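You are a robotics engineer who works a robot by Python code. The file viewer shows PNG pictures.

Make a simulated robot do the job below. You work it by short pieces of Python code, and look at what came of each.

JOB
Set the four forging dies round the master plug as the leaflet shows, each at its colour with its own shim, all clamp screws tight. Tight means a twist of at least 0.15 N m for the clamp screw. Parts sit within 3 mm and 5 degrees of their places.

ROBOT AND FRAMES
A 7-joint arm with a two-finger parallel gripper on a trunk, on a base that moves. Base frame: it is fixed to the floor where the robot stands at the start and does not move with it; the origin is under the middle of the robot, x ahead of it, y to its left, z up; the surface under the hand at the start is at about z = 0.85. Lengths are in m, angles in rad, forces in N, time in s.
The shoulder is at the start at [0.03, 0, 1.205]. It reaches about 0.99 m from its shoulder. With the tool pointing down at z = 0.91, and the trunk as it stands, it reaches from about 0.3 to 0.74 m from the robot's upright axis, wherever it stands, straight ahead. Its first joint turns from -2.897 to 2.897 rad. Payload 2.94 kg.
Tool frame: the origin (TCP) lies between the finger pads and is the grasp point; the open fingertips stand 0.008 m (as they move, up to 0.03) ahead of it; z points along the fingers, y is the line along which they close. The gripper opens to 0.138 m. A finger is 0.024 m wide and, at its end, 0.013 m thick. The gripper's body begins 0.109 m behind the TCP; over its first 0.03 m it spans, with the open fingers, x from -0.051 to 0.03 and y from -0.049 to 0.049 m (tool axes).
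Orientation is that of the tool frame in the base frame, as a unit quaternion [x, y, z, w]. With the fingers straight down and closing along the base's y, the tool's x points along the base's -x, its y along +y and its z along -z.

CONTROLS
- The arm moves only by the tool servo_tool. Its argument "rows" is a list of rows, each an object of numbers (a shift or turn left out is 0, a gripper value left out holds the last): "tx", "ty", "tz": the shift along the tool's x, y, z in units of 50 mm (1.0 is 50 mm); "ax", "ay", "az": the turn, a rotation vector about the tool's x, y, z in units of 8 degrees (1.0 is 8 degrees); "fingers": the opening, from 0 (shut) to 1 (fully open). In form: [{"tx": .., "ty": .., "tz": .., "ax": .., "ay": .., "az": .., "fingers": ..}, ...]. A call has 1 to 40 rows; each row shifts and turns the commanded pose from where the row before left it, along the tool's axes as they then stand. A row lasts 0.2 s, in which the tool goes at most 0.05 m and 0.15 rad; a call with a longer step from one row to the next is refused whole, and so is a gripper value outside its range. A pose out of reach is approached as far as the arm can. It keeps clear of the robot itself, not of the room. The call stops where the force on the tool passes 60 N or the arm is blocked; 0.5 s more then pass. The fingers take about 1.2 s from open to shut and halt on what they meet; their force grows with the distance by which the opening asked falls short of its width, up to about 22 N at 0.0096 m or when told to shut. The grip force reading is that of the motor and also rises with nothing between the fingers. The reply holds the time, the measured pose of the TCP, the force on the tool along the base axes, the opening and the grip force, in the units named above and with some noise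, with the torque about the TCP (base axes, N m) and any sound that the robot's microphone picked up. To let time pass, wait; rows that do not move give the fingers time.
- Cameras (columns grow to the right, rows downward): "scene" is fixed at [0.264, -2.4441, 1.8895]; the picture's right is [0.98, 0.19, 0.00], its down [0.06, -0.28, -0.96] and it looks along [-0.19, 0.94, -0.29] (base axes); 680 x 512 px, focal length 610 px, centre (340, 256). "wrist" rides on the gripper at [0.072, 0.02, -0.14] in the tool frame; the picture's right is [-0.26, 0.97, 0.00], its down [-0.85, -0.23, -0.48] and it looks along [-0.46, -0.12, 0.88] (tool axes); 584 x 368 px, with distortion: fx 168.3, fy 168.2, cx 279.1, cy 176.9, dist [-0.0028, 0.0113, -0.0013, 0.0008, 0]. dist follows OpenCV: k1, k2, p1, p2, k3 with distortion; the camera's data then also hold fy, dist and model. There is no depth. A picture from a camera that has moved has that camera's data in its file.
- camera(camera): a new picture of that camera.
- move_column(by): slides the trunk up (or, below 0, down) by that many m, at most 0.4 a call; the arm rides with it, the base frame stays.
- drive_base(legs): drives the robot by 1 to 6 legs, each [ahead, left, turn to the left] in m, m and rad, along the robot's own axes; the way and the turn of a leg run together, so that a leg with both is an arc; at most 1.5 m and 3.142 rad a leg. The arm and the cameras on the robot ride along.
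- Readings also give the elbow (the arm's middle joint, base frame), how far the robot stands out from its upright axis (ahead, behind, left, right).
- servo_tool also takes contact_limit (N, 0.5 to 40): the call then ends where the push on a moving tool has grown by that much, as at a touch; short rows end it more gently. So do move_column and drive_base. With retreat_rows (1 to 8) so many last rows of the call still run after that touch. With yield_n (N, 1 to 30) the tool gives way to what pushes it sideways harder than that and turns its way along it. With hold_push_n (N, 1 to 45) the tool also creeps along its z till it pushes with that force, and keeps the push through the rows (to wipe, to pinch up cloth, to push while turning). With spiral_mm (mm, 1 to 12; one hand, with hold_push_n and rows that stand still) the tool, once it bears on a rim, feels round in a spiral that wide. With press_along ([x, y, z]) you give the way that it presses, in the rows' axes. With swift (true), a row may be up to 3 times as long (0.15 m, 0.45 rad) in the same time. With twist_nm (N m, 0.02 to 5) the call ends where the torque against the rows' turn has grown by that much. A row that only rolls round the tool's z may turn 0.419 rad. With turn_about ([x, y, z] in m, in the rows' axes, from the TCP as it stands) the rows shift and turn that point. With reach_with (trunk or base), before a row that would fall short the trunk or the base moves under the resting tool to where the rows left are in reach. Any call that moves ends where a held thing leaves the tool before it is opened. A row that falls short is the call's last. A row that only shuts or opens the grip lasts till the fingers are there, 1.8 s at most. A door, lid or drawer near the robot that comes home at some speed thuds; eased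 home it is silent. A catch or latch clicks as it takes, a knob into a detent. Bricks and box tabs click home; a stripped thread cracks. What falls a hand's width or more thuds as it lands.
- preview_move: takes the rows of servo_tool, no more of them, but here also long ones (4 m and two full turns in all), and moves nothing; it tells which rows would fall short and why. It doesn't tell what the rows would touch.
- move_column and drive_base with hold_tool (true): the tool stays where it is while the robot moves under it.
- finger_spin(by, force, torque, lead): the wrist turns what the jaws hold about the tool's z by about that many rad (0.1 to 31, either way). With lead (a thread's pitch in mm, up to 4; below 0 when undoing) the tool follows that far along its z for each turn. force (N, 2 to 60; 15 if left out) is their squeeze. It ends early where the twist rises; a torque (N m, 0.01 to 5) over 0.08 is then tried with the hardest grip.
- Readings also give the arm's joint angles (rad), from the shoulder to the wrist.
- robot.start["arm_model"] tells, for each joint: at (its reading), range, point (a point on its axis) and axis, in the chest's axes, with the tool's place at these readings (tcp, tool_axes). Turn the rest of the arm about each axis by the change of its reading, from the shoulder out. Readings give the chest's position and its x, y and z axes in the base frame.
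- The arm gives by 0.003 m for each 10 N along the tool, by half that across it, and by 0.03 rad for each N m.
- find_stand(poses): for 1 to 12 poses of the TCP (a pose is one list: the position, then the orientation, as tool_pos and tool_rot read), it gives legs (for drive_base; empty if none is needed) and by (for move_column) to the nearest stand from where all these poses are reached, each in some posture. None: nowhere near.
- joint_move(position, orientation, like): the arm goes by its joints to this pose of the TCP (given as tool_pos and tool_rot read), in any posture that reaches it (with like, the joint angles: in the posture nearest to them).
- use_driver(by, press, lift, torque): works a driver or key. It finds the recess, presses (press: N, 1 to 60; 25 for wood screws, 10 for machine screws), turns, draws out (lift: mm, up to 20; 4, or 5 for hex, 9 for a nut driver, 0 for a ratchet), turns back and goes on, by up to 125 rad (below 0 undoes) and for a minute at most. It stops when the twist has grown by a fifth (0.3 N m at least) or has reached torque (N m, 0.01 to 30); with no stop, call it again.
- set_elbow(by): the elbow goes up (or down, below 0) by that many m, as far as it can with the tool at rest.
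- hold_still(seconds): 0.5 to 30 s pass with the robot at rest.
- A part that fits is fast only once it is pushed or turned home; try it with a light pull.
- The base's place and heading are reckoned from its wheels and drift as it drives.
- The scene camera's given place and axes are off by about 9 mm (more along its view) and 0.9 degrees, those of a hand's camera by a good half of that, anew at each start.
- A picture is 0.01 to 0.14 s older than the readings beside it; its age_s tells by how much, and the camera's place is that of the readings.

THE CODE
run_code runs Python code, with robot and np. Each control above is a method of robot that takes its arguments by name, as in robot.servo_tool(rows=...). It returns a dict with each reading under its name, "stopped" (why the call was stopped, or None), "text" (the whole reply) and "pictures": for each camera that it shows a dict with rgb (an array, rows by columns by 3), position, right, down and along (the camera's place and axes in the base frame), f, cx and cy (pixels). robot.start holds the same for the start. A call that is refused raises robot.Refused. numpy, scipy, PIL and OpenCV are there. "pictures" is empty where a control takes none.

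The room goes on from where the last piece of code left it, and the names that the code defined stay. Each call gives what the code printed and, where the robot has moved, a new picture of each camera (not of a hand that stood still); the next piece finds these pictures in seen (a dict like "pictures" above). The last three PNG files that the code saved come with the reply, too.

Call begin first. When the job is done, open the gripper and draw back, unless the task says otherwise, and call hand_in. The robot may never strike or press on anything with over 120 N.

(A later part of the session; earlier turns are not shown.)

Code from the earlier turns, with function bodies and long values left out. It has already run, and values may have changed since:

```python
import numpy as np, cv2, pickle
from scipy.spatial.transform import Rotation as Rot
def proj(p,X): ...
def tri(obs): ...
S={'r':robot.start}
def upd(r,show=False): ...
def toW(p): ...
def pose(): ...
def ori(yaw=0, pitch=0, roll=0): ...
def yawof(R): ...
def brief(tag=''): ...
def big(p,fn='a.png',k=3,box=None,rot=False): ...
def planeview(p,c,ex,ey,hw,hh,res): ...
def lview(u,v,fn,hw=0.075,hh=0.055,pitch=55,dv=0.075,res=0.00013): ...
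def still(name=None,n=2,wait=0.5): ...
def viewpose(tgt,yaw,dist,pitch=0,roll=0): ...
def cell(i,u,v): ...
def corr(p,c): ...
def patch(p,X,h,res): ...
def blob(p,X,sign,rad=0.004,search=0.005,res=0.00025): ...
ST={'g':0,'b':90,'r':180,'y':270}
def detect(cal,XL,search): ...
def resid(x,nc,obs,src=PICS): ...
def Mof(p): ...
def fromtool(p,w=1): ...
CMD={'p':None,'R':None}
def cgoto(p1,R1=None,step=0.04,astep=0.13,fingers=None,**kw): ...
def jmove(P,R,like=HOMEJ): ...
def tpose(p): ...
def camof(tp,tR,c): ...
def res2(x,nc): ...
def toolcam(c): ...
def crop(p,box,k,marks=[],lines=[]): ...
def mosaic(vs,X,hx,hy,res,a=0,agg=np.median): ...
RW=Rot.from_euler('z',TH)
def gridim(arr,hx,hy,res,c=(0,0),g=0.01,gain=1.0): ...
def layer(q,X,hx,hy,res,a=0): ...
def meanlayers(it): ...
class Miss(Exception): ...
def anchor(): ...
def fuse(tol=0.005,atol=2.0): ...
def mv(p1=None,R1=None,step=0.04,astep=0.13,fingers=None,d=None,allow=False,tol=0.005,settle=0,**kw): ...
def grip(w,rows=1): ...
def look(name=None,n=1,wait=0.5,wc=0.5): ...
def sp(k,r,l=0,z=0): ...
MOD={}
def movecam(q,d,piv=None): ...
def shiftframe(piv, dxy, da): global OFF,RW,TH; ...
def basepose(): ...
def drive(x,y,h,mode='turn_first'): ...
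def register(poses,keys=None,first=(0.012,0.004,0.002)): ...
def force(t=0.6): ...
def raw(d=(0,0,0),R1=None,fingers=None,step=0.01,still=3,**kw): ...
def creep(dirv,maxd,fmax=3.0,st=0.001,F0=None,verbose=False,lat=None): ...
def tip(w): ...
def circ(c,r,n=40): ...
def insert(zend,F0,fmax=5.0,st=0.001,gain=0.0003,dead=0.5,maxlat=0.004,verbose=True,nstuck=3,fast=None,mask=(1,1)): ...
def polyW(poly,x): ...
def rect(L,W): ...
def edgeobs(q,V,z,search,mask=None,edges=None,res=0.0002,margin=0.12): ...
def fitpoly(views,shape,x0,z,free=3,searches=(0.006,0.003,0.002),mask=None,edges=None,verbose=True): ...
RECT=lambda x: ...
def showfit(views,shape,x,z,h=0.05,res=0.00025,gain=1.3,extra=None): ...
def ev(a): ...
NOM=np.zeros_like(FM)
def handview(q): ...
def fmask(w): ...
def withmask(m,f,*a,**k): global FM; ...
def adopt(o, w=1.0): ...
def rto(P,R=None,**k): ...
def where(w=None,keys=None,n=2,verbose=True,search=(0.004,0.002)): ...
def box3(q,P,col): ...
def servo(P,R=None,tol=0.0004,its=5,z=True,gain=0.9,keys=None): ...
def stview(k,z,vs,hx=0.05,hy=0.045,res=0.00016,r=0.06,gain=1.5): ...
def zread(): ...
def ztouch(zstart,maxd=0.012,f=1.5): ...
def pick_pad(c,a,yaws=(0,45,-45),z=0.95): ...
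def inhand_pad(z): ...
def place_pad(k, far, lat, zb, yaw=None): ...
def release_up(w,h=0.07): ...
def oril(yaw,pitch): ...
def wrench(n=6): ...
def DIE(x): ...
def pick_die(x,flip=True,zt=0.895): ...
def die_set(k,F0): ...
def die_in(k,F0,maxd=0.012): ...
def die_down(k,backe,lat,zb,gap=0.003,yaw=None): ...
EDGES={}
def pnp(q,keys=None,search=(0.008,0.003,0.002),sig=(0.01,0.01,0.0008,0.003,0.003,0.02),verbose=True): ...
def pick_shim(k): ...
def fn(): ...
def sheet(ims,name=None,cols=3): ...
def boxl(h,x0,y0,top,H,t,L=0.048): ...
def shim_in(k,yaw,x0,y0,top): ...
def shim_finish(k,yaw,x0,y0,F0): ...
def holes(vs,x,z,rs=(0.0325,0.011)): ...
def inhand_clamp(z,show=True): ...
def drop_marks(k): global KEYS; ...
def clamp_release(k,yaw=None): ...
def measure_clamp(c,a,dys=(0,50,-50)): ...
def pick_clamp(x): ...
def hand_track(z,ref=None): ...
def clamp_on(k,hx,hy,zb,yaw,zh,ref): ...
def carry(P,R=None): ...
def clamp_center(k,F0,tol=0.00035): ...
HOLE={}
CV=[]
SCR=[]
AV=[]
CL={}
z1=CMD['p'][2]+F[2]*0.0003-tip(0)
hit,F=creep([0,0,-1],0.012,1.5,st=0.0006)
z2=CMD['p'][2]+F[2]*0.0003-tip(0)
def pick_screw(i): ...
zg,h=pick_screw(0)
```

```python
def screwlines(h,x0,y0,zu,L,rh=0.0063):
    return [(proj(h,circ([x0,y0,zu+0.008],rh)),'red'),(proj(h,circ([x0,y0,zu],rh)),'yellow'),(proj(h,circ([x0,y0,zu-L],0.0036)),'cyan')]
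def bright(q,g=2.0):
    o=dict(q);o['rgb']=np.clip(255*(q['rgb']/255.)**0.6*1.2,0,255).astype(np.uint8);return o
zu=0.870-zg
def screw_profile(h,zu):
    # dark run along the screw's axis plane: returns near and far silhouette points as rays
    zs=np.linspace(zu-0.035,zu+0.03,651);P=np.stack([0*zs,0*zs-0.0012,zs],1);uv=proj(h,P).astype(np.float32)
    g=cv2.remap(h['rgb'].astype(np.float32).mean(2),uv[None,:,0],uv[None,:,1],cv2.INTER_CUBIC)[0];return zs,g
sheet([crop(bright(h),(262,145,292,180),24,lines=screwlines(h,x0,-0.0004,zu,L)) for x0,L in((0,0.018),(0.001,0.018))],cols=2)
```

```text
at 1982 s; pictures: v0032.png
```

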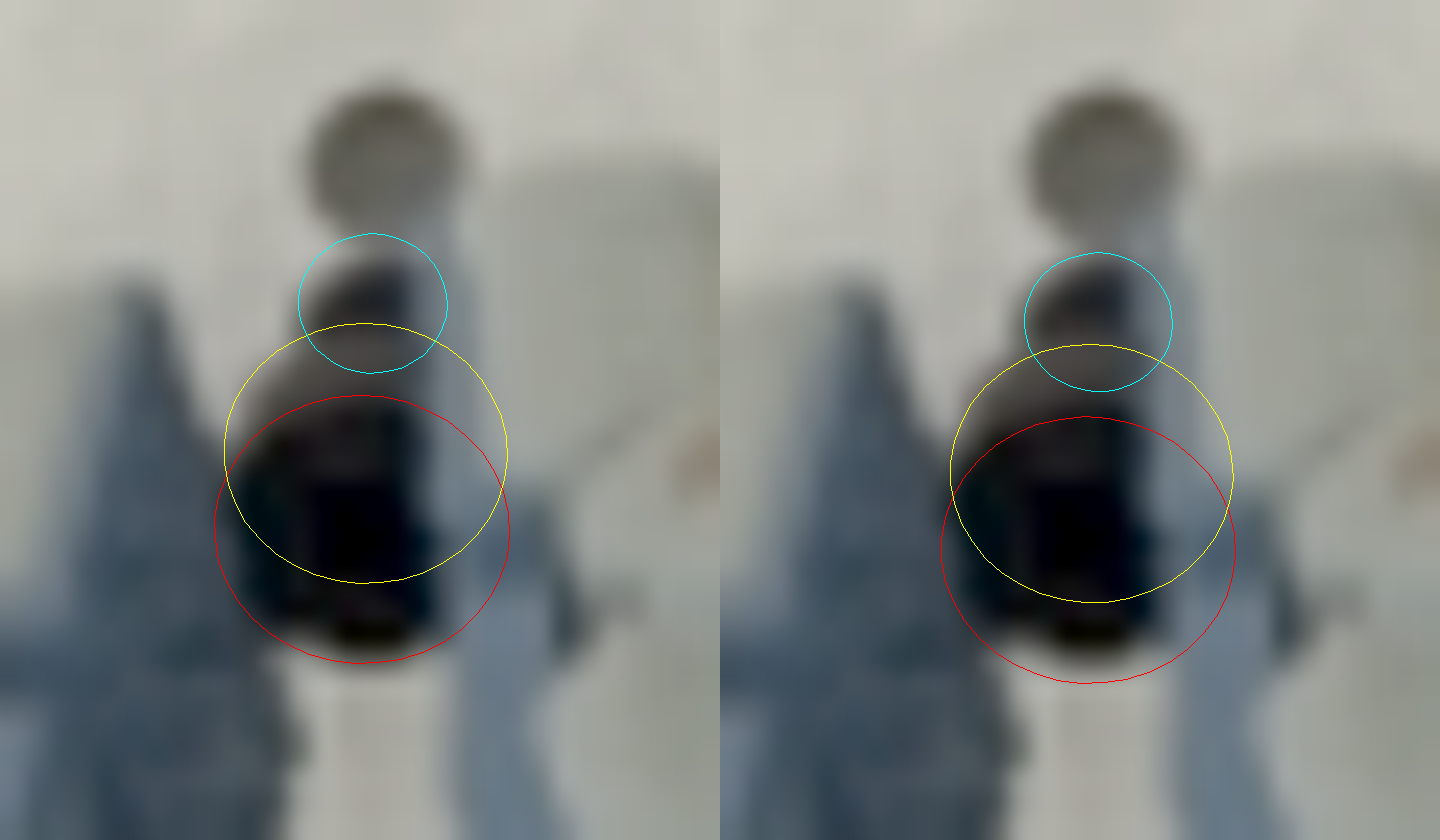

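```python
def screw_in(k,x0,y0,zu,yaw,via=[]):
    T=(HOLE[k]+sp(k,0.1036,0,0.93))/2;P=T*[1,1,0]-x0*ev(yaw)-y0*ev(yaw+90);zb=-zu+0.017
    mv([CMD['p'][0],CMD['p'][1],0.992],step=0.008)
    for V,y in via:mv([V[0],V[1],0.992],ori(y),step=0.012,astep=0.06)
    mv(P+[0,0,0.992],ori(yaw),step=0.012,astep=0.06,settle=2)
    o=where(n=3);b=withmask(NOM,blob,o,HOLE[k],-1,0.0045,0.002,0.0002);print('hole seen',None if b is None else np.round((b-HOLE[k])*1000,2))
    h=handview(o);ims=[crop(bright(o),(257,135,297,180),16,lines=screwlines(h,x0,y0,zu,0.016,0.006)+[(proj(o,circ(HOLE[k],0.0046)),'lime')])]
    o=servo(P+[0,0,0.9335+zb],ori(yaw),its=6);F0=force(2.0);z0=o['tool'][0][2]
    ims+=[crop(bright(o),(257,135,297,180),16,lines=screwlines(h,x0,y0,zu,0.016,0.006)+[(proj(o,circ(HOLE[k],0.0046)),'lime')])]
    res=insert(CMD['p'][2]-0.024,F0,fmax=2.5,verbose=True,gain=0.00025,dead=0.8);print(res)
    o=where();print('head underside above clamp',o['tool'][0][2]+zu-0.930)
    ims+=[crop(bright(o),(257,135,297,180),16,lines=screwlines(h,x0,y0,zu,0.016,0.006)+[(proj(o,circ(HOLE[k],0.0046)),'lime')])];sheet(ims)
    return res,o,F0
res,o,F0=screw_in('y',0.0004,-0.0004,zu,0)
```

```text
where: good 32 true [   0.  -102.   993.7] read [   0.1 -102.4  993.7] cmd [  -0.5 -102.9  992.4] yaw -0.39 z [-0.0003 -0.0051 -1.    ]
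hole seen [ 2.33 -0.61  0.  ]
where: good 32 true [  -0.  -102.   993.6] read [   0.1 -102.5  993.7] cmd [  -0.5 -102.9  992.4] yaw -0.39 z [-0.0004 -0.0049 -1.    ]
where: good 33 true [  -0.2 -101.8  981.8] read [  -0.5 -101.1  981.6] cmd [  -0.9 -103.7  980.6] yaw 0.12 z [-0.0022 -0.0052 -1.    ]
where: good 34 true [  -1.3 -103.1  980.5] read [  -1.7 -103.3  980.2] cmd [  -1.3 -104.8  979.4] yaw 0.13 z [-0.0021 -0.0054 -1.    ]
where: good 33 true [  -0.4 -103.2  980.3] read [  -1.4 -103.   980.5] cmd [  -0.6 -104.6  979.4] yaw 0.12 z [-0.0019 -0.0053 -1.    ]
    [  -0.6 -104.6  978.4] [ 0.   0.2 -0.1]
    [  -0.6 -104.6  977.4] [-0.1  0.5 -0. ]
    [  -0.6 -104.6  976.4] [-0.2 -0.3 -0.2]
    [  -0.6 -104.6  975.4] [-0.1 -0.   0. ]
    [  -0.6 -104.6  974.4] [-0. -0.  0.]
    [  -0.6 -104.6  973.4] [ 0.5  0.1 -0.5]
    [  -0.6 -104.6  972.4] [0.1 0.2 0. ]
    [  -0.6 -104.6  971.4] [0.1 0.2 0.1]
    [  -0.6 -104.6  970.4] [ 0.2  0.3 -0. ]
    [  -0.6 -104.6  969.4] [ 0.1 -0.2  0.1]
    [  -0.6 -104.6  968.4] [0.4 0.  0.3]
    [  -0.6 -104.6  967.4] [ 0.7 -0.  -0.2]
    [  -0.6 -104.6  966.4] [ 0.3  0.6 -1.3]
    [  -0.6 -104.6  965.4] [-1.4  3.1 -0.3]
    [  -0.9 -103.9  964.4] [0.  1.5 2.3]
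    [  -0.9 -103.5  963.4] [-0.2  0.5  4.9]
('stuck', array([-0.1591,  0.4987,  4.9   ]))
where: good 29 true [  -0.4 -103.   966.5] read [  -0.5 -103.5  965.9] cmd [  -0.9 -103.5  963.4] yaw 0.11 z [-0.0005 -0.0049 -1.    ]
head underside above clamp 0.006531418332050065
at 2015 s; pictures: scene, wrist, v0033.png
```

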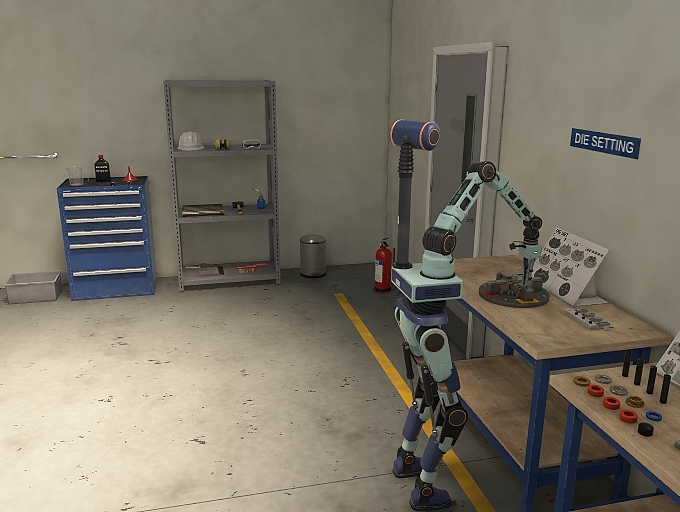

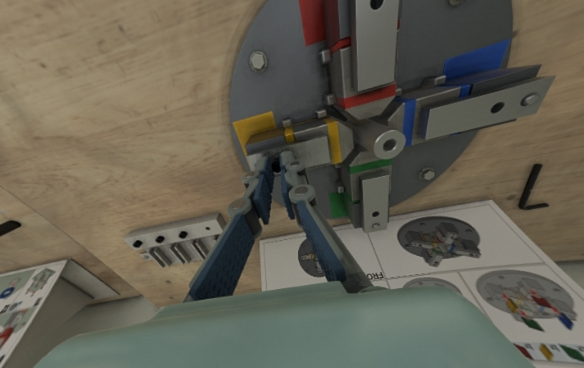

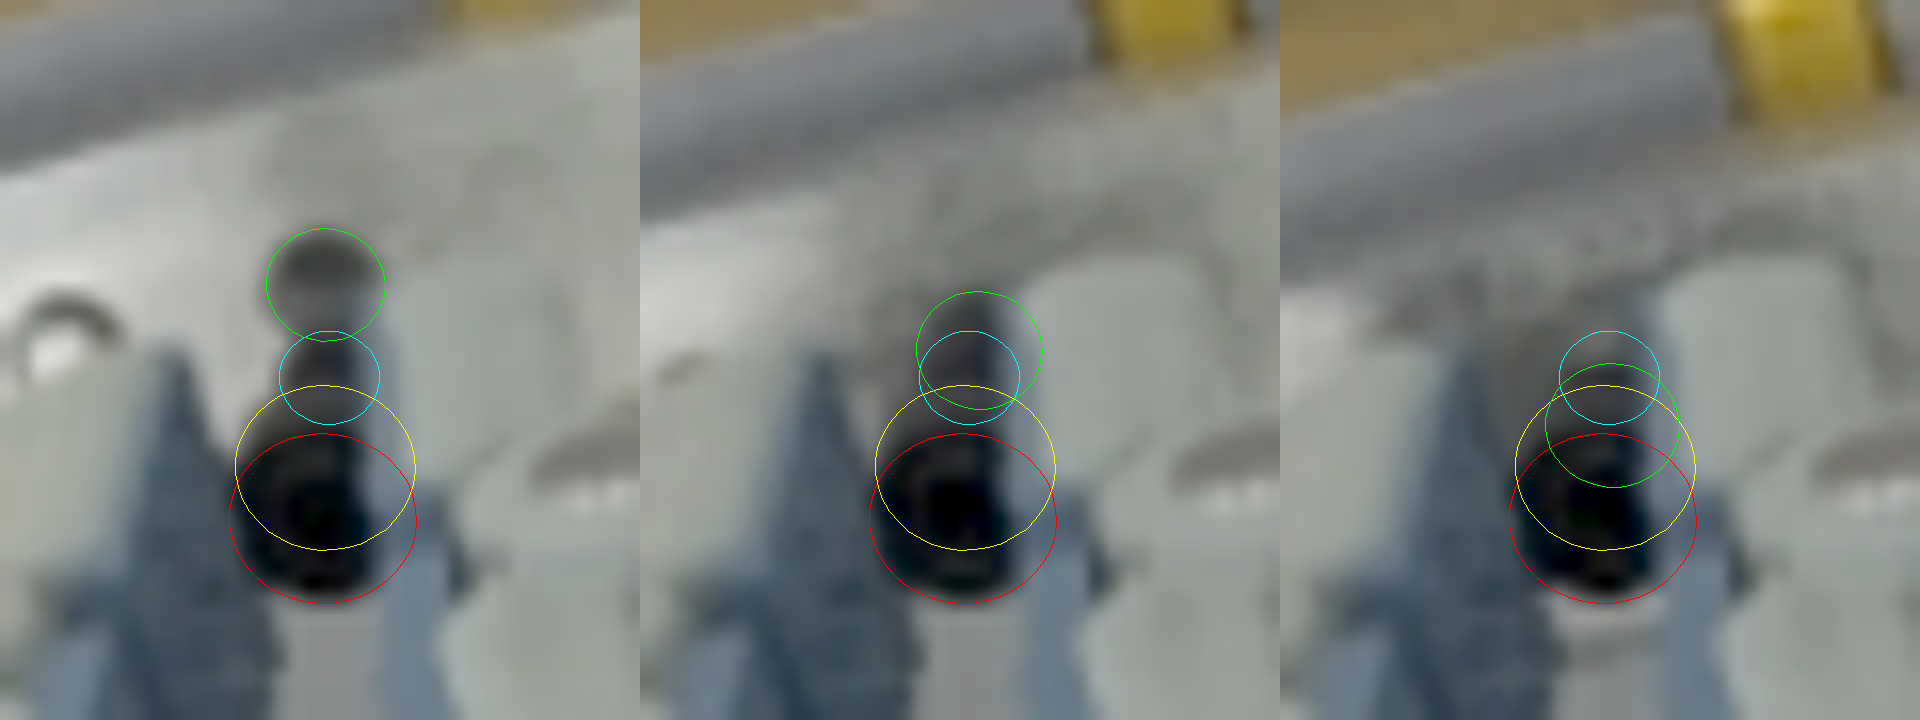

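```python
print(raw([0,0,0.0008])-F0);brief();print(S['r']['joint angles'])
r=upd(robot.finger_spin(by=12.6,force=15,torque=0.2,lead=1.25));print(r['text']);anchor();brief()
o=where(n=3);h=handview(o);zt=o['tool'][0][2]
sheet([crop(bright(o),(247,130,307,190),12,lines=[(proj(o,circ(np.r_[HOLE['y'][:2],z],0.006)),c) for z,c in((0.9445,'red'),(0.942,'yellow'))])],cols=1)
```

```text
[-0.2644  0.3496  2.47  ]
 t=2016 pos [-0.0006 -0.1031  0.9666] z [-0.001 -0.006 -1.   ] yaw=0.0 F [-0.8  1.2  2.9] M [ 0.02 -0.03  0.01] op 0.0116 gf 22.1 stop None
[-0.478, 0.663, -0.368, 1.785, 0.326, 0.756, -0.054]
time_s: 2051.5
tool_pos: [0.5946, 0.3308, 0.9647]
tool_rot: [0.98, 0.201, -0.004, -0.001]
contact_force: [-0.9, -0.4, 0.4]
mean force: [-0.17, -0.24, -0.01]
moment: [0.02, -0.04, -0.01]
opening: 0.0187
grip_force: 0.0
joint angles: [-0.782, 0.81, -0.81, 1.782, 0.747, 0.894, 2.82]
elbow: [0.3136, 0.283, 1.4374]
trunk travel left (down, up): [-0.428, 0.026]
robot x, y, heading: [0.1725, 0.0195, 0.456]
stands out: [0.615, 0.283, 0.286, 0.283]
chest position: [0.1717, 0.0168, 1.2079]
chest axes: [[0.8977, 0.4405, 0.0], [-0.4405, 0.8977, 0.0], [0.0, 0.0, 1.0]]
fingers rolled: 12.601
strokes: 5
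 t=2052 pos [ 0.0006 -0.1033  0.9647] z [-0.007  0.004 -1.   ] yaw=177.4 F [-1.   0.   0.4] M [ 0.   -0.04 -0.01] op 0.0187 gf 0.0 stop None
where: good 27 true [  -0.  -104.   964.3] read [   0.  -104.3  964.7] cmd [   0.6 -103.3  964.7] yaw 177.48 z [-0.0089  0.0055 -0.9999]
at 2052 s; pictures: scene, wrist, v0034.png
```

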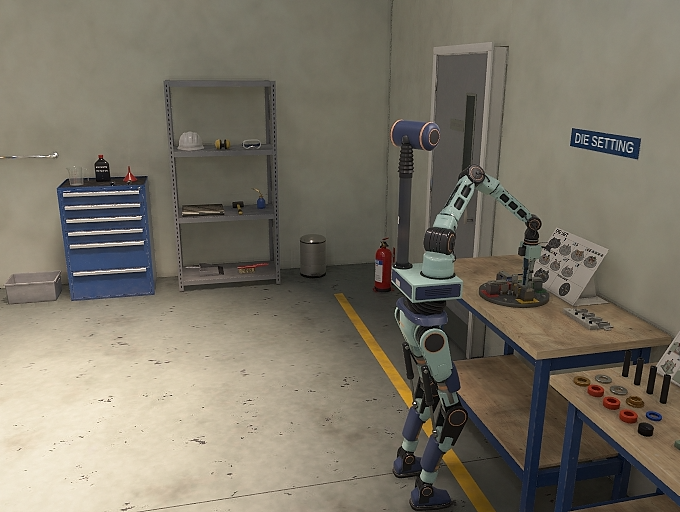

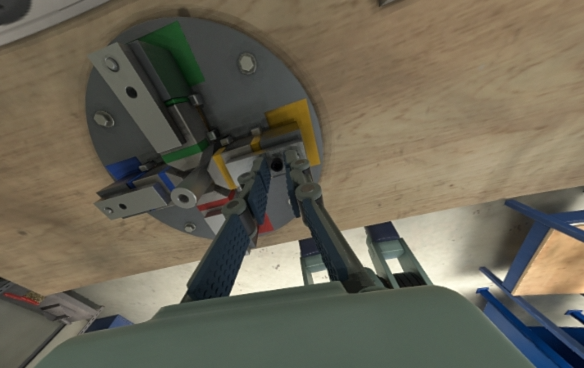

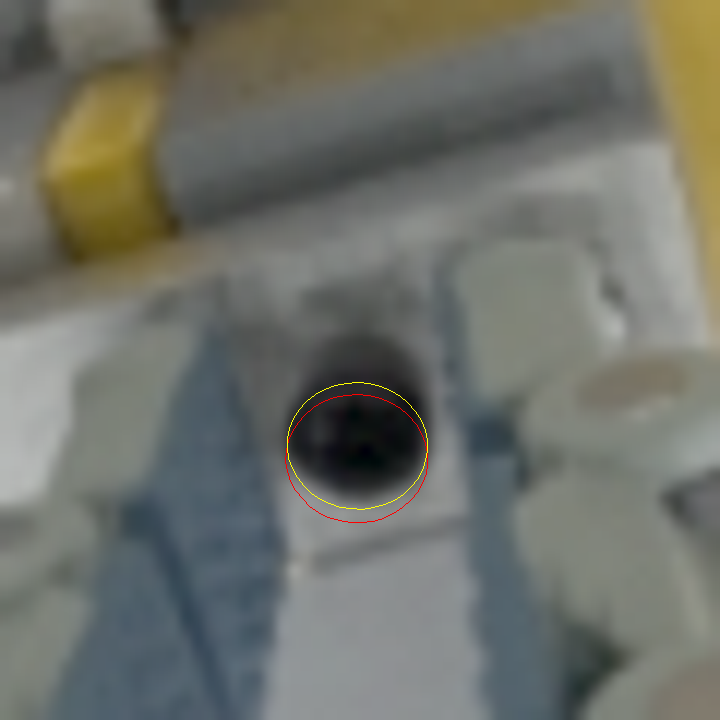

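```python
def unwind(yaw=0):
    # turn about the vertical to the given yaw, the way that brings the last joint back toward its middle
    q7=S['r']['joint angles'][6];y0=yawof(CMD['R']);d=(yaw-y0+180)%360-180
    d=min((d-360,d,d+360),key=lambda a:abs(q7-np.radians(a)))
    n=int(np.ceil(abs(d)/100)) or 1
    for i in range(n):mv(R1=ori(y0+d*(i+1)/n),astep=0.14)
def head_top(k,zstart=0.947):
    c=HOLE[k];mv([c[0],c[1],0.985],fingers=0,settle=4);mv([c[0],c[1],zstart+tip(0)],step=0.006,settle=1)
    hit,F=creep([0,0,-1],0.014,1.5,st=0.0006);o=where(verbose=False);z=o['tool'][0][2]-tip(0);print('head top',hit,z,zread()[2]-tip(0));anchor();mv(d=[0,0,0.012],step=0.006);return z
mv(d=[0,0,0.025],step=0.01);unwind(0);print(S['r']['joint angles'])
zh_=head_top('y')
```

```text
[-0.267, 0.588, -0.091, 1.787, 0.07, 0.764, 0.14]
head top True 0.9403690931562259 0.939789091572227
at 2077 s; pictures: scene, wrist
```

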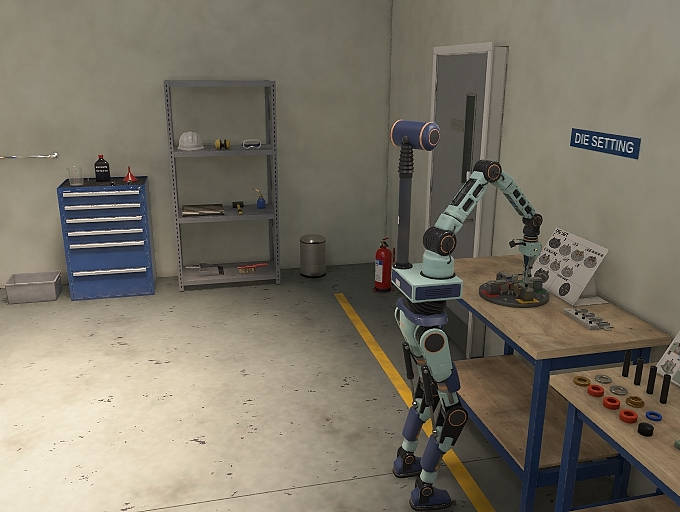

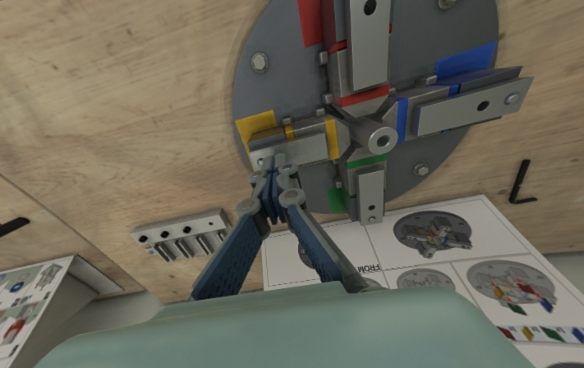

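```python
def over_head(k,z,yaw=None):
    c=(HOLE[k]+3*sp(k,0.1036,0,0.93))/4
    mv([c[0],c[1],0.98],None if yaw is None else ori(yaw),fingers=0.022/0.1384,settle=3);mv([c[0],c[1],z+0.002],step=0.005,settle=1)
    o=servo([c[0],c[1],z],None,its=5)
    e=z-o['tool'][0][2]
    if abs(e)>0.0005:raw([0,0,e]);o=where()
    return o
o=over_head('y',0.9637)
r=upd(robot.finger_spin(by=22,force=15,torque=0.3,lead=0.6));print(r['text']);anchor();brief();o=where()
```

```text
where: good 29 true [   0.8 -102.7  965.6] read [   0.2 -102.3  965.9] cmd [   0.1 -103.2  965.7] yaw -0.08 z [ 0.0059 -0.004  -1.    ]
where: good 30 true [  -0.4 -103.5  963.7] read [  -0.3 -103.4  963.7] cmd [  -0.6 -103.9  964. ] yaw -0.07 z [ 0.0061 -0.0043 -1.    ]
time_s: 2151.1
tool_pos: [0.5943, 0.331, 0.961]
tool_rot: [0.546, 0.838, 0.003, -0.006]
contact_force: [0.6, -0.4, -0.6]
mean force: [-0.08, -0.14, -0.04]
moment: [0.02, 0.03, -0.01]
opening: 0.0187
grip_force: 0.2
joint angles: [-0.478, 0.675, -0.379, 1.789, 0.367, 0.747, 1.513]
elbow: [0.3583, 0.2228, 1.4684]
trunk travel left (down, up): [-0.427, 0.026]
robot x, y, heading: [0.1725, 0.0195, 0.456]
stands out: [0.567, 0.283, 0.286, 0.283]
chest position: [0.1717, 0.0168, 1.2079]
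chest axes: [[0.8977, 0.4405, 0.0], [-0.4405, 0.8977, 0.0], [0.0, 0.0, 1.0]]
fingers rolled: 19.74
strokes: 9
stopped: it turns too hard, or the strokes slip, at about 0.24 N m
 t=2151 pos [ 0.0004 -0.103   0.961 ] z [-0.001  0.013 -1.   ] yaw=-91.9 F [ 0.4 -0.6 -0.6] M [ 0.03  0.02 -0.01] op 0.0187 gf 0.2 stop it turns too hard, or the strokes slip, at about 0.24 N m
where: good 20 true [   0.4 -103.3  960.9] read [   0.2 -103.1  961.4] cmd [   0.4 -103.   961. ] yaw -92.00 z [ 0.0003  0.0115 -0.9999]
at 2152 s; pictures: scene, wrist
```

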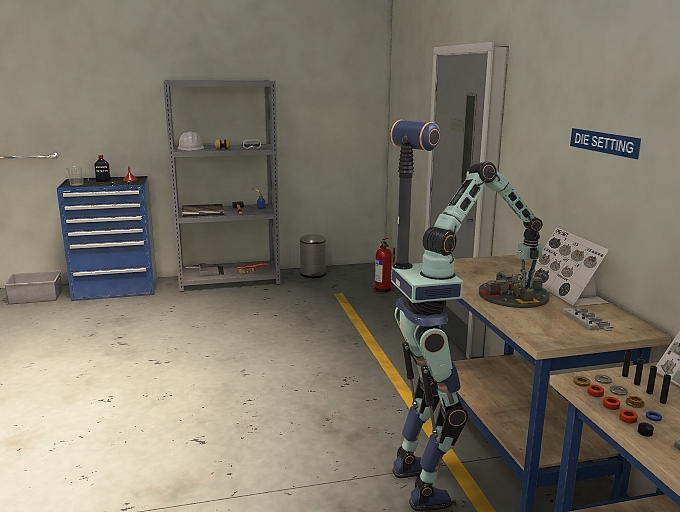

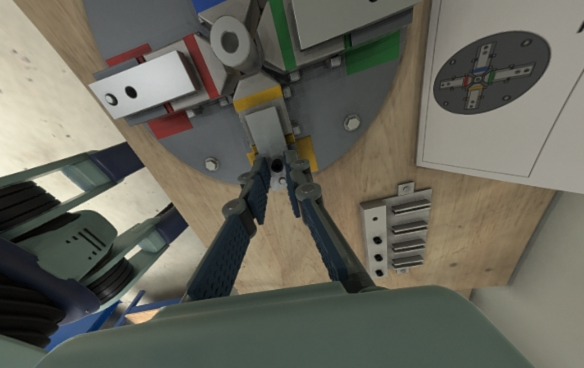

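```python
def mz(n=8):
    F,M=wrench(n);return M[2],F
def twist_check(k,steps=5,da=2.5):
    m0,F0=mz();grip(0.0,3);m1,F1=mz();print('gripped Mz %.3f'%(m1-m0),np.round(F1-F0,1),S['r']['opening'],S['r']['grip_force'])
    out=[]
    for i in range(steps):
        raw(R1=Rot.from_euler('z',-da,degrees=True)*CMD['R']);m,F=mz();out.append(m-m0);print('  turned %.1f  Mz %.3f'%((i+1)*da,m-m0),np.round(F-F0,1))
    grip(0.021,2);anchor();return out
mv(R1=ori(-84));twist_check('y')
mv(d=[0,0,0.02],step=0.008);unwind(0);head_top('y',0.941)
```

```text
gripped Mz 0.084 [ 0.5 -0.   0.1] 0.0124 22.0
  turned 2.5  Mz 0.102 [0.1 0.1 0.1]
  turned 5.0  Mz 0.069 [0.  0.1 0.1]
  turned 7.5  Mz 0.084 [0.7 2.4 0. ]
  turned 10.0  Mz 0.068 [ 0.1 -0.4  0.1]
  turned 12.5  Mz 0.076 [0.2 0.1 0. ]
head top True 0.9367590336234847 0.9358805112951968
at 2205 s; pictures: scene, wrist
```

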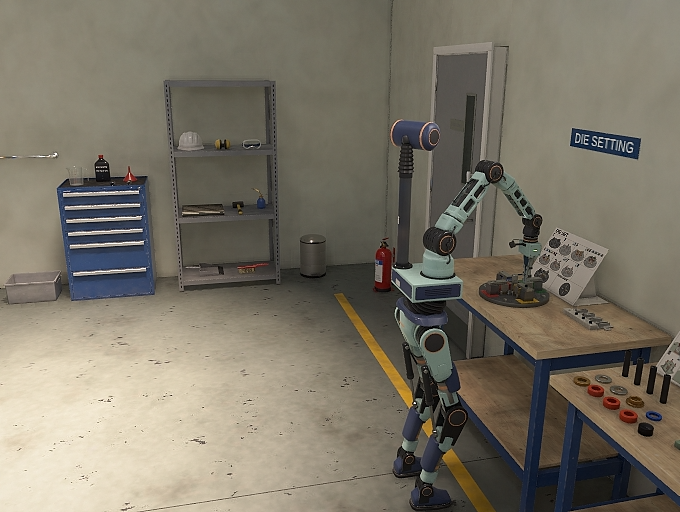

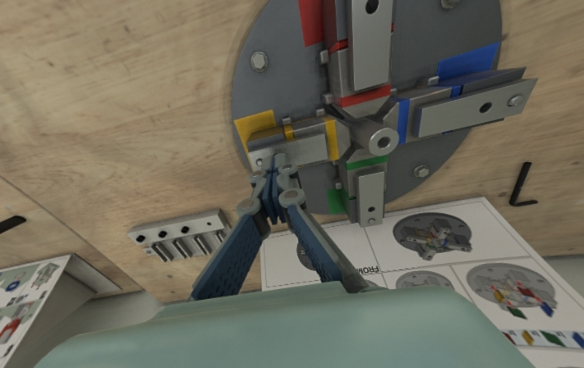

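```python
mv(d=[0,0,0.0],fingers=0.022/0.1384,settle=3);unwind(-55)
o=over_head('y',0.9602)
m0,F0=mz(16);print('base',m0);grip(0.0,3);m1,F1=mz();print('gripped Mz %.3f'%(m1-m0),np.round(F1-F0,1),S['r']['opening'],S['r']['grip_force'])
for i in range(14):
    r=upd(robot.servo_tool(rows=[{'az':0.3125}]*2,twist_nm=0.3));m=r['moment'][2]-m0;anchor();mm,F=mz(4)
    print('yaw %.1f  Mz now %.3f  at rest %.3f'%(yawof(pose()[1]),m,mm-m0),np.round(F-F0,1),r['opening'],r['stopped'])
grip(0.021,2);anchor()
```

```text
where: good 21 true [   0.4 -103.6  962.1] read [   0.3 -103.   962.3] cmd [   0.1 -103.5  962.2] yaw -55.12 z [-0.0037  0.0018 -1.    ]
where: good 22 true [   0.4 -103.6  960.2] read [  -0.1 -103.8  959.9] cmd [  -0.4 -103.4  960.4] yaw -55.12 z [-0.0031  0.0013 -1.    ]
where: good 21 true [  -0.6 -103.4  960.2] read [  -0.4 -102.9  960.6] cmd [  -0.8 -103.2  960.4] yaw -55.11 z [-0.0031  0.0013 -1.    ]
where: good 21 true [  -0.5 -103.4  960.2] read [  -0.4 -102.8  960.6] cmd [  -0.4 -103.3  960.4] yaw -55.11 z [-0.0031  0.0014 -1.    ]
where: good 22 true [   0.4 -103.7  960.2] read [  -0.4 -103.7  960.8] cmd [   0.  -103.3  960.4] yaw -55.12 z [-0.0034  0.0011 -1.    ]
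base 0.014375
gripped Mz -0.019 [ 0.9  0.5 -0. ] 0.0134 21.8
yaw -60.1  Mz now 0.016  at rest -0.017 [1.  2.1 0.3] 0.0129 None
yaw -65.2  Mz now -0.014  at rest -0.037 [0.8 0.3 0.1] 0.0129 None
yaw -70.1  Mz now -0.024  at rest -0.019 [0.2 0.2 0.2] 0.0124 None
yaw -75.1  Mz now -0.044  at rest -0.054 [0.1 0.1 0.1] 0.012 None
yaw -80.1  Mz now 0.136  at rest 0.013 [-0.1  0.1  0.1] 0.0117 None
yaw -85.0  Mz now 0.166  at rest 0.038 [-0.1  0.1  0. ] 0.012 None
yaw -90.2  Mz now 0.156  at rest 0.061 [-0.  -0.1 -0.2] 0.0126 None
yaw -95.1  Mz now 0.186  at rest 0.073 [0.  0.2 2.3] 0.013 None
yaw -99.9  Mz now 0.146  at rest 0.063 [0.3 0.3 0.2] 0.013 None
yaw -105.0  Mz now 0.116  at rest 0.051 [-0.   0.   0.1] 0.0132 None
yaw -109.8  Mz now 0.086  at rest 0.051 [-0.   0.   0.1] 0.0132 None
yaw -115.0  Mz now 0.056  at rest 0.013 [ 0.1 -0.2 -0.1] 0.0132 None
yaw -120.0  Mz now 0.026  at rest 0.006 [0.5 0.4 0. ] 0.0132 None
yaw -125.2  Mz now 0.016  at rest -0.029 [-0.5  0.2  0. ] 0.0127 None
at 2268 s; pictures: scene, wrist
```

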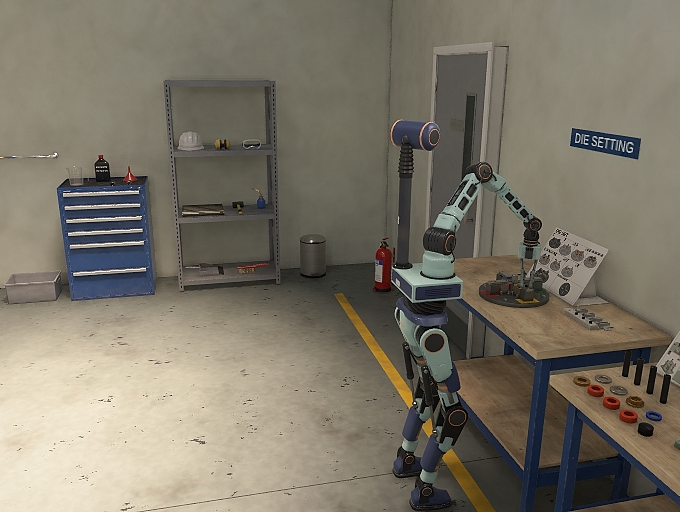

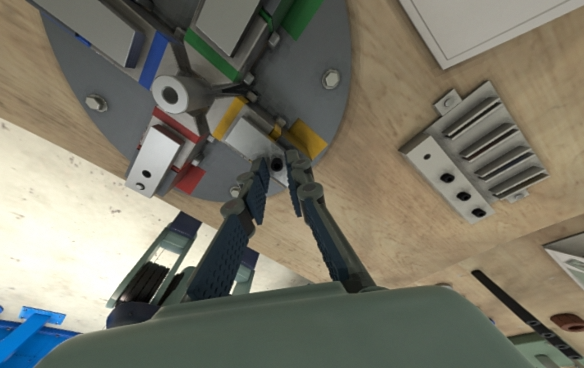

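```python
def width_at(yaw):
    mv(R1=ori(yaw),astep=0.1);grip(0.0,2);w=S['r']['opening'];grip(0.021,1);return w
print('widths',[(y,width_at(y)) for y in(-95,-88,-80,-72,-65)])
for tw in(0.2,0.25,0.3):
    mv(R1=ori(-76),astep=0.1);grip(0.0,3)
    r=upd(robot.servo_tool(rows=[{'az':0.75}]*5,twist_nm=tw));anchor();print(tw,'yaw %.1f'%yawof(pose()[1]),r['moment'][2],r['opening'],r['stopped'])
    grip(0.021,2);anchor()
print('widths',[(y,width_at(y)) for y in(-95,-88,-80,-72,-65)])
```

```text
widths [(-95, 0.0124), (-88, 0.0119), (-80, 0.012), (-72, 0.0124), (-65, 0.0127)]
0.2 yaw -87.1 0.04 0.0119 stopped in row 4: the torque grew by the amount asked; the commanded pose is now the measured one
0.25 yaw -105.9 0.14 0.0132 None
0.3 yaw -105.6 0.12 0.0126 None
widths [(-95, 0.0124), (-88, 0.0115), (-80, 0.0119), (-72, 0.0127), (-65, 0.0132)]
at 2310 s; pictures: scene, wrist
```

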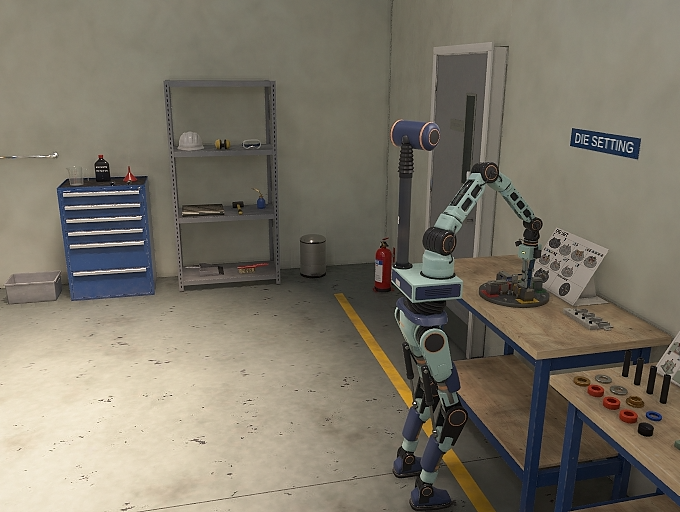

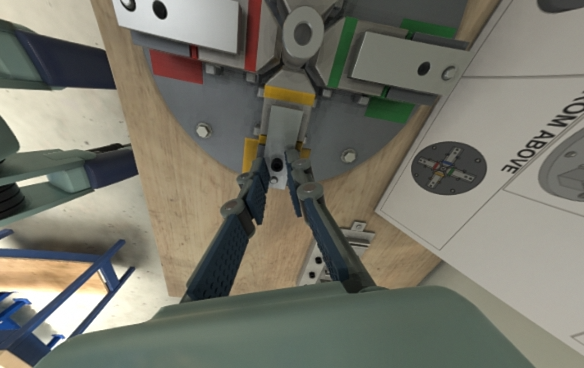

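```python
mv(R1=ori(-86),astep=0.1);grip(0.0,3);print(S['r']['opening'],mz(6)[0])
r=upd(robot.servo_tool(rows=[{'az':-0.4}]*8,twist_nm=0.15));anchor();print('undo: yaw %.1f'%yawof(pose()[1]),r['moment'][2],r['opening'],r['stopped'])
grip(0.021,2);anchor()
print('widths',[(y,width_at(y)) for y in(-102,-95,-88,-80,-72,-65)])
```

```text
0.0115 -0.011666666666666665
undo: yaw -83.6 0.01 0.0115 stopped in row 3: the torque grew by the amount asked; the commanded pose is now the measured one
widths [(-102, 0.0129), (-95, 0.0122), (-88, 0.0115), (-80, 0.0119), (-72, 0.0124), (-65, 0.0129)]
at 2334 s; pictures: scene, wrist
```

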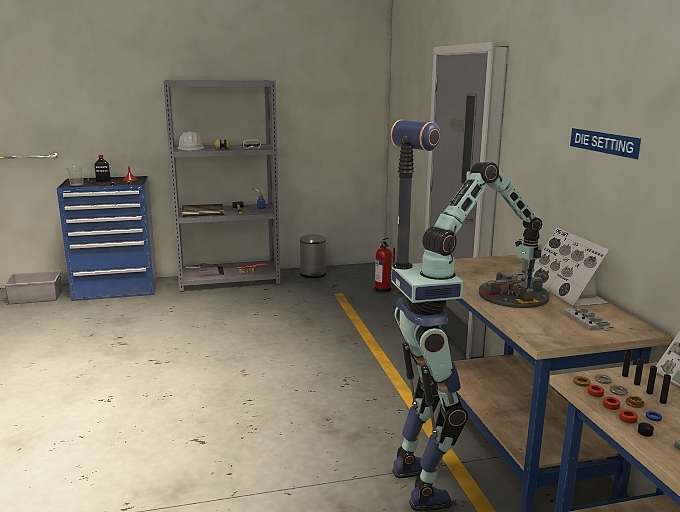

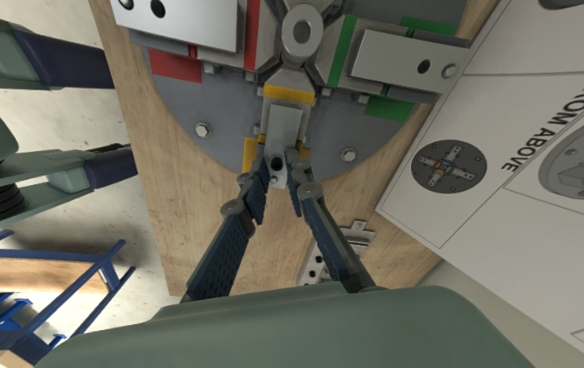

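```python
def flat_of(yc):
    ys=yc+np.array([30,20,10,0,-10,-20,-30.]);ws=np.array([width_at(y) for y in ys])
    f=np.arange(-30,30,0.5);best=None
    for a in f:
        d=np.radians(abs((ys-yc-a+30)%60-30));m=np.cos(np.radians(30)-d);A=np.c_[m,np.ones(len(m))];c=np.linalg.lstsq(A,ws,rcond=None)[0];e=np.sum((A@c-ws)**2)
        if c[0]>0 and(best is None or e<best[0]):best=(e,a)
    print('widths',ws*1000,'flat at',yc+best[1]);return yc+best[1]
def strokes(yc,n=2):
    for i in range(n):
        mv(R1=ori(yc+33),astep=0.12);grip(0.0,2);r=upd(robot.servo_tool(rows=[{'az':66/8/10}]*10,twist_nm=0.45));anchor();print('stroke',r['stopped'],r['opening'],np.round(RW.inv().apply(r['contact_force']),1))
        grip(0.021,1);anchor()
def proof(yc,f,tw=0.18):
    f=f if f-yc>-18 else f+60
    mv(R1=ori(f),astep=0.12);grip(0.0,3);w=S['r']['opening'];r=upd(robot.servo_tool(rows=[{'az':0.5}]*5,twist_nm=tw));anchor()
    print('proof from',f,'width',w,'-> yaw %.1f'%yawof(pose()[1]),r['stopped']);grip(0.021,1);anchor();return r['stopped']
strokes(-90,2);f=flat_of(-90);proof(-90,f)
mv(d=[0,0,0.03],step=0.01);unwind(0)
mv([0.06,-0.2,1.0],ori(0));mv([0.122,-0.325,0.97])
zg,h=pick_screw(1);zu=0.870-zg
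sheet([crop(bright(h),(262,145,292,180),24,lines=screwlines(h,0.0004,-0.0004,zu,0.017,0.006))],cols=1)
```

```text
stroke None 0.013 [0.2 0.  0.2]
stroke None 0.013 [-0.3  0.1  2.5]
widths [13.3 12.8 12.  11.8 12.8 13.1 13.4] flat at -86.0
proof from -86.0 width 0.0117 -> yaw -90.7 stopped in row 3: the torque grew by the amount asked; the commanded pose is now the measured one
head off [1.8 0.5 0. ]
head off [-0.3 -0.1  0. ]
rack True [-1.2093  0.117   2.28  ] [ 0.1226 -0.3252  0.8996]
 t=2398 pos [ 0.123  -0.3241  0.8996] z [ 0.  0. -1.] yaw=-0.1 F [-0.3 -0.8  1.1] M [ 0.03  0.01 -0.01] op 0.0115 gf 21.2 stop None
[0.1543 0.1587 1.49  ] 0.9000514837145766
  lift [ 0.0015  0.2102 -0.39  ]
  lift [-0.237   0.3142 -0.37  ]
  lift [-0.0485  0.2677 -0.41  ]
  lift [-0.2901  0.2732 -0.39  ]
  lift [-0.3942  0.3567 -0.46  ]
 t=2407 pos [ 0.1244 -0.3234  0.9366] z [ 0.  0. -1.] yaw=-0.2 F [ 0.8  0.4 -0.3] M [-0.01  0.02 -0.02] op 0.0115 gf 22.0 stop None
at 2407 s; pictures: scene, wrist, v0035.png, v0036.png
```

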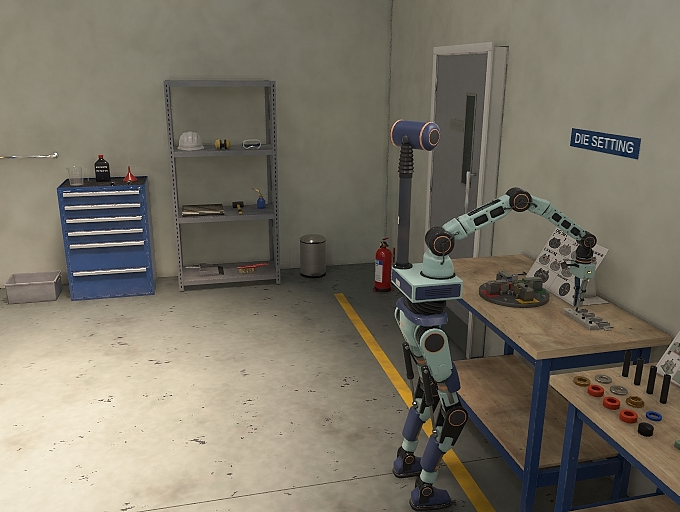

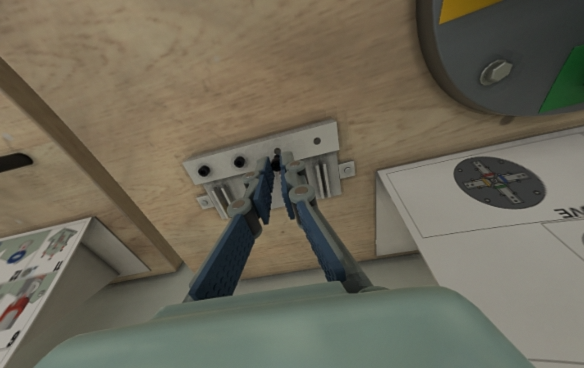

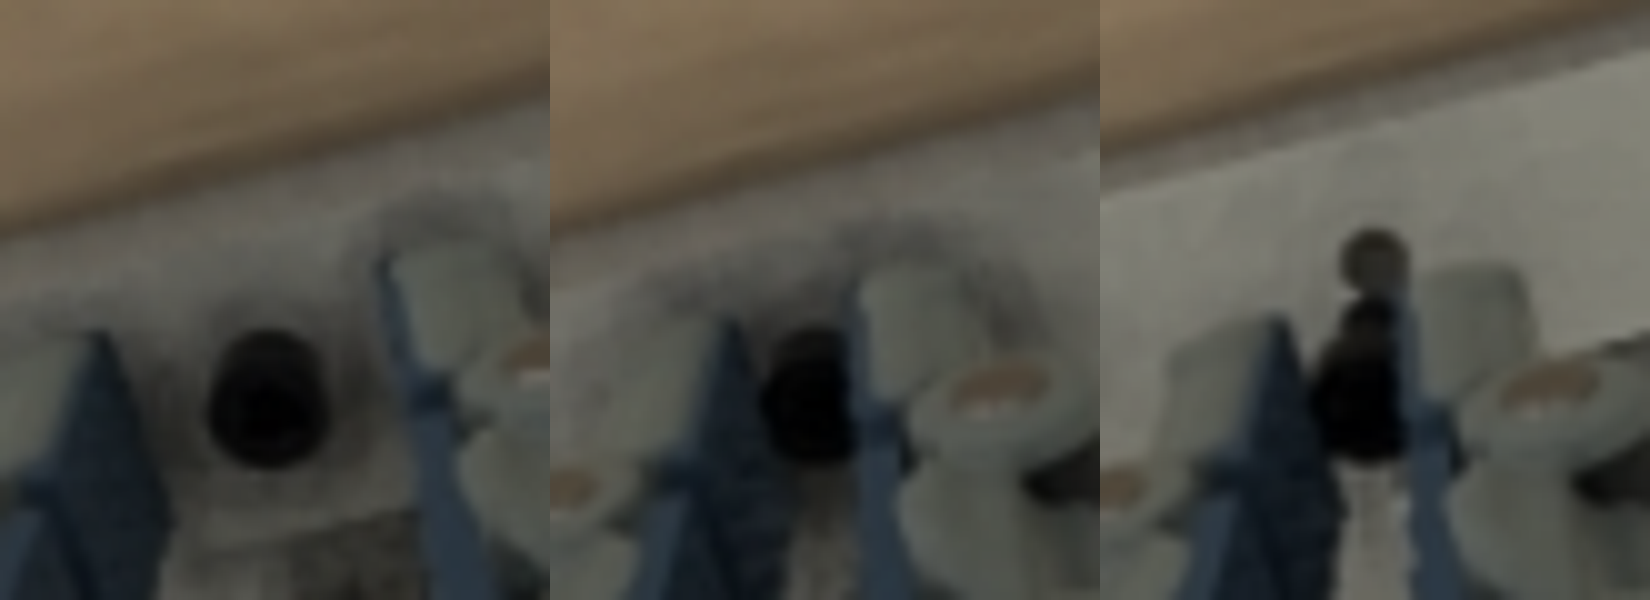

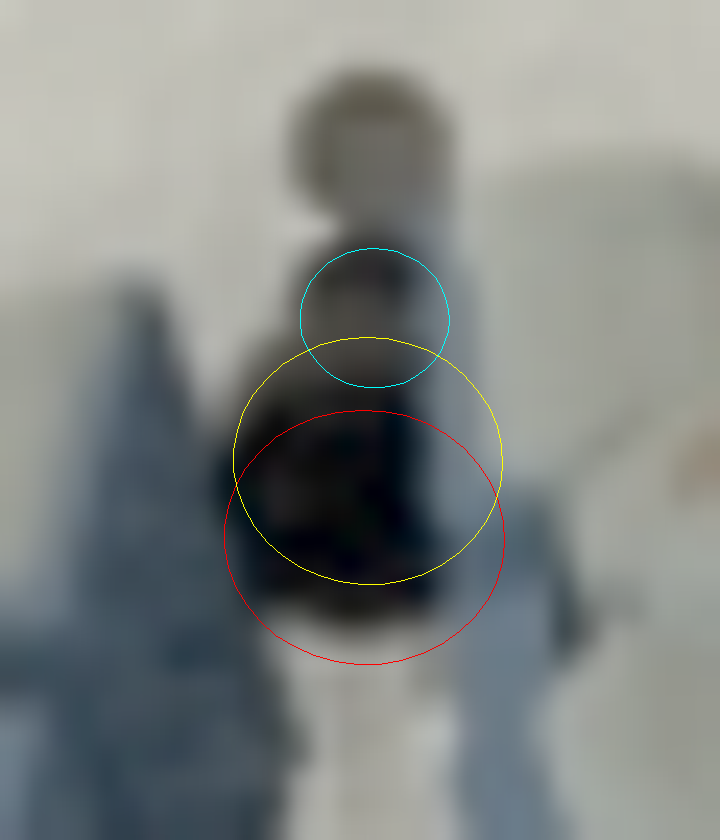

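```python
print(where())
print(HOLE)
```

```text
where: good 2 true [ 123.3 -324.1  936. ] read [ 123.2 -324.   936.4] cmd [ 123.6 -324.3  936.2] yaw -0.05 z [-0.0026 -0.0017 -1.    ]
{'f': np.float64(168.84375464848418), 'fy': np.float64(168.74375464848416), 'cx': np.float64(278.8362934287403), 'cy': np.float64(176.5891500341735), 'dist': array([-0.0028,  0.0113, -0.0013,  0.0008,  0.    ]), 'position': array([ 0.054 , -0.3016,  1.0712]), 'right': array([ 0.262 ,  0.965 , -0.0104]), 'down': array([ 0.8514, -0.2261,  0.4732]), 'along': array([ 0.4543, -0.1328, -0.8809]), 'rgb': array([[[122, 106,  86],
        [124, 109,  88],
        [125, 111,  90],
        ...,
        [ 49,  52,  52],
        [ 48,  51,  52],
        [ 48,  52,  52]],

       [[120, 104,  84],
        [122, 107,  87],
        [125, 111,  90],
        ...,
        [ 49,  52,  52],
        [ 47,  50,  50],
        [ 48,  52,  52]],

       [[118, 102,  82],
        [120, 106,  86],
        [122, 108,  88],
        ...,
        [ 50,  52,  52],
        [ 48,  51,  50],
        [ 48,  52,  51]],

       ...,

       [[168, 164, 155],
        [168, 164, 156],
        [169, 165, 157],
        ...,
        [142, 139, 130],
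        [142, 140, 130],
        [140, 138, 128]],

       [[168, 165, 156],
        [168, 164, 157],
        [168, 164, 156],
        ...,
        [144, 142, 132],
        [145, 143, 132],
        [145, 142, 132]],

       [[168, 164, 156],
        [168, 164, 156],
        [161, 157, 148],
        ...,
        [143, 142, 132],
        [143, 142, 130],
        [144, 141, 130]]], shape=(368, 584, 3), dtype=uint8), 'tool': (array([ 0.1233, -0.3241,  0.936 ]), Rotation.from_matrix(array([[-1.    ,  0.0009, -0.0026],
                            [ 0.0009,  1.    , -0.0017],
                            [ 0.0026, -0.0017, -1.    ]]))), 'op': 0.0115, 'd': array([ 0.0001, -0.0001, -0.0005, -0.0022,  0.0002,  0.0017]), 'good': 2}
{'g': array([0.1031, 0.0002, 0.9301]), 'b': array([0.    , 0.1033, 0.9299]), 'r': array([-0.1035, -0.0004,  0.9299]), 'y': array([-0.0003, -0.1032,  0.9302])}
at 2408 s; pictures: scene, wrist
```

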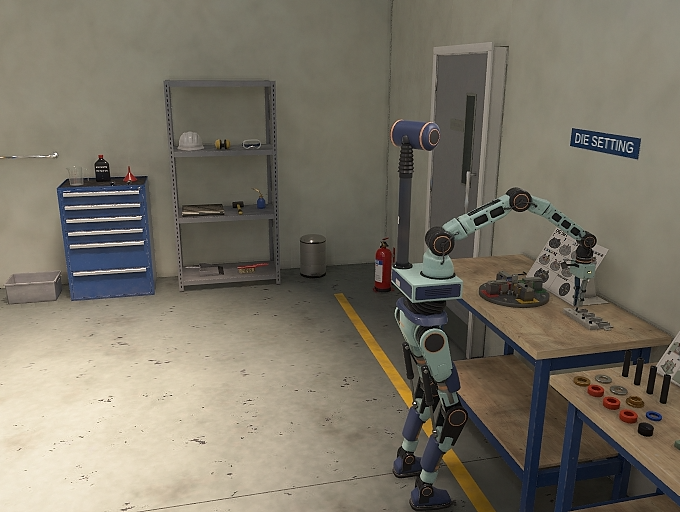

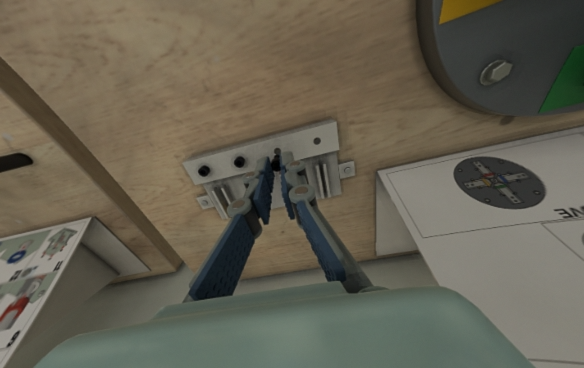

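```python
res,o,F0=screw_in('g',-0.0009,-0.0004,zu,0,via=[((0.11,-0.15),0)])
```

```text
where: good 24 true [102.2   1.4 993.1] read [102.5   1.4 993.5] cmd [103.8   0.6 992.4] yaw -0.15 z [ 0.0007  0.0018 -1.    ]
hole seen [ 3.18 -1.32  0.  ]
where: good 25 true [102.2   1.4 993.1] read [102.5   1.4 993.4] cmd [103.8   0.6 992.4] yaw -0.15 z [ 0.0008  0.0014 -1.    ]
where: good 23 true [104.4  -0.2 982.4] read [105.3   0.3 981.5] cmd [105.7  -0.2 981.1] yaw -0.18 z [ 0.0003  0.0006 -1.    ]
where: good 23 true [104.5  -0.2 981.2] read [105.1   0.8 981.3] cmd [105.5   0.4 979.4] yaw 0.32 z [ 0.0003  0.0012 -1.    ]
where: good 23 true [104.8   0.7 981.1] read [105.    1.6 981.2] cmd [105.3   1.  979.4] yaw -0.19 z [-0.0006  0.0012 -1.    ]
where: good 23 true [104.8   0.7 980. ] read [104.7   1.6 979.7] cmd [104.8   0.8 979.4] yaw -0.18 z [-0.0006  0.0014 -1.    ]
where: good 23 true [104.5  -0.2 979.9] read [105.1   0.7 979.2] cmd [104.3   0.7 979.4] yaw 0.32 z [ 0.0002  0.0004 -1.    ]
    [104.3   0.7 978.4] [-0.2  0.2  0.1]
    [104.3   0.7 977.4] [-0.1 -0.  -0.1]
    [104.3   0.7 976.4] [-0.1 -0.1  0. ]
    [104.3   0.7 975.4] [-0.2 -0.5 -0. ]
    [104.3   0.7 974.4] [-0.3  0.  -0.1]
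    [104.3   0.7 973.4] [-0.3  0.   0. ]
    [104.3   0.7 972.4] [-0.2  0.  -0.2]
    [104.3   0.7 971.4] [-0.2  0.1 -0.1]
    [104.3   0.7 970.4] [-0.1  0.  -0. ]
    [104.3   0.7 969.4] [-0.1 -0.2 -0. ]
    [104.3   0.7 968.4] [-0.3 -0.4 -0.1]
    [104.3   0.7 967.4] [ 0.5  0.1 -0.4]
    [104.3   0.7 966.4] [ 1.   0.4 -0.6]
    [104.5   0.8 965.4] [0.2 0.1 0.2]
    [104.5   0.8 964.4] [-0.4 -0.2  2.2]
    [104.5   0.8 963.4] [ 0.  -0.1  4.4]
('stuck', array([ 0.0103, -0.0938,  4.35  ]))
where: good 21 true [104.1   0.4 966.6] read [104.2   0.9 967.3] cmd [104.5   0.8 963.4] yaw 0.33 z [ 0.0012  0.0002 -1.    ]
head underside above clamp 0.006541213080149211
at 2445 s; pictures: scene, wrist, v0037.png
```

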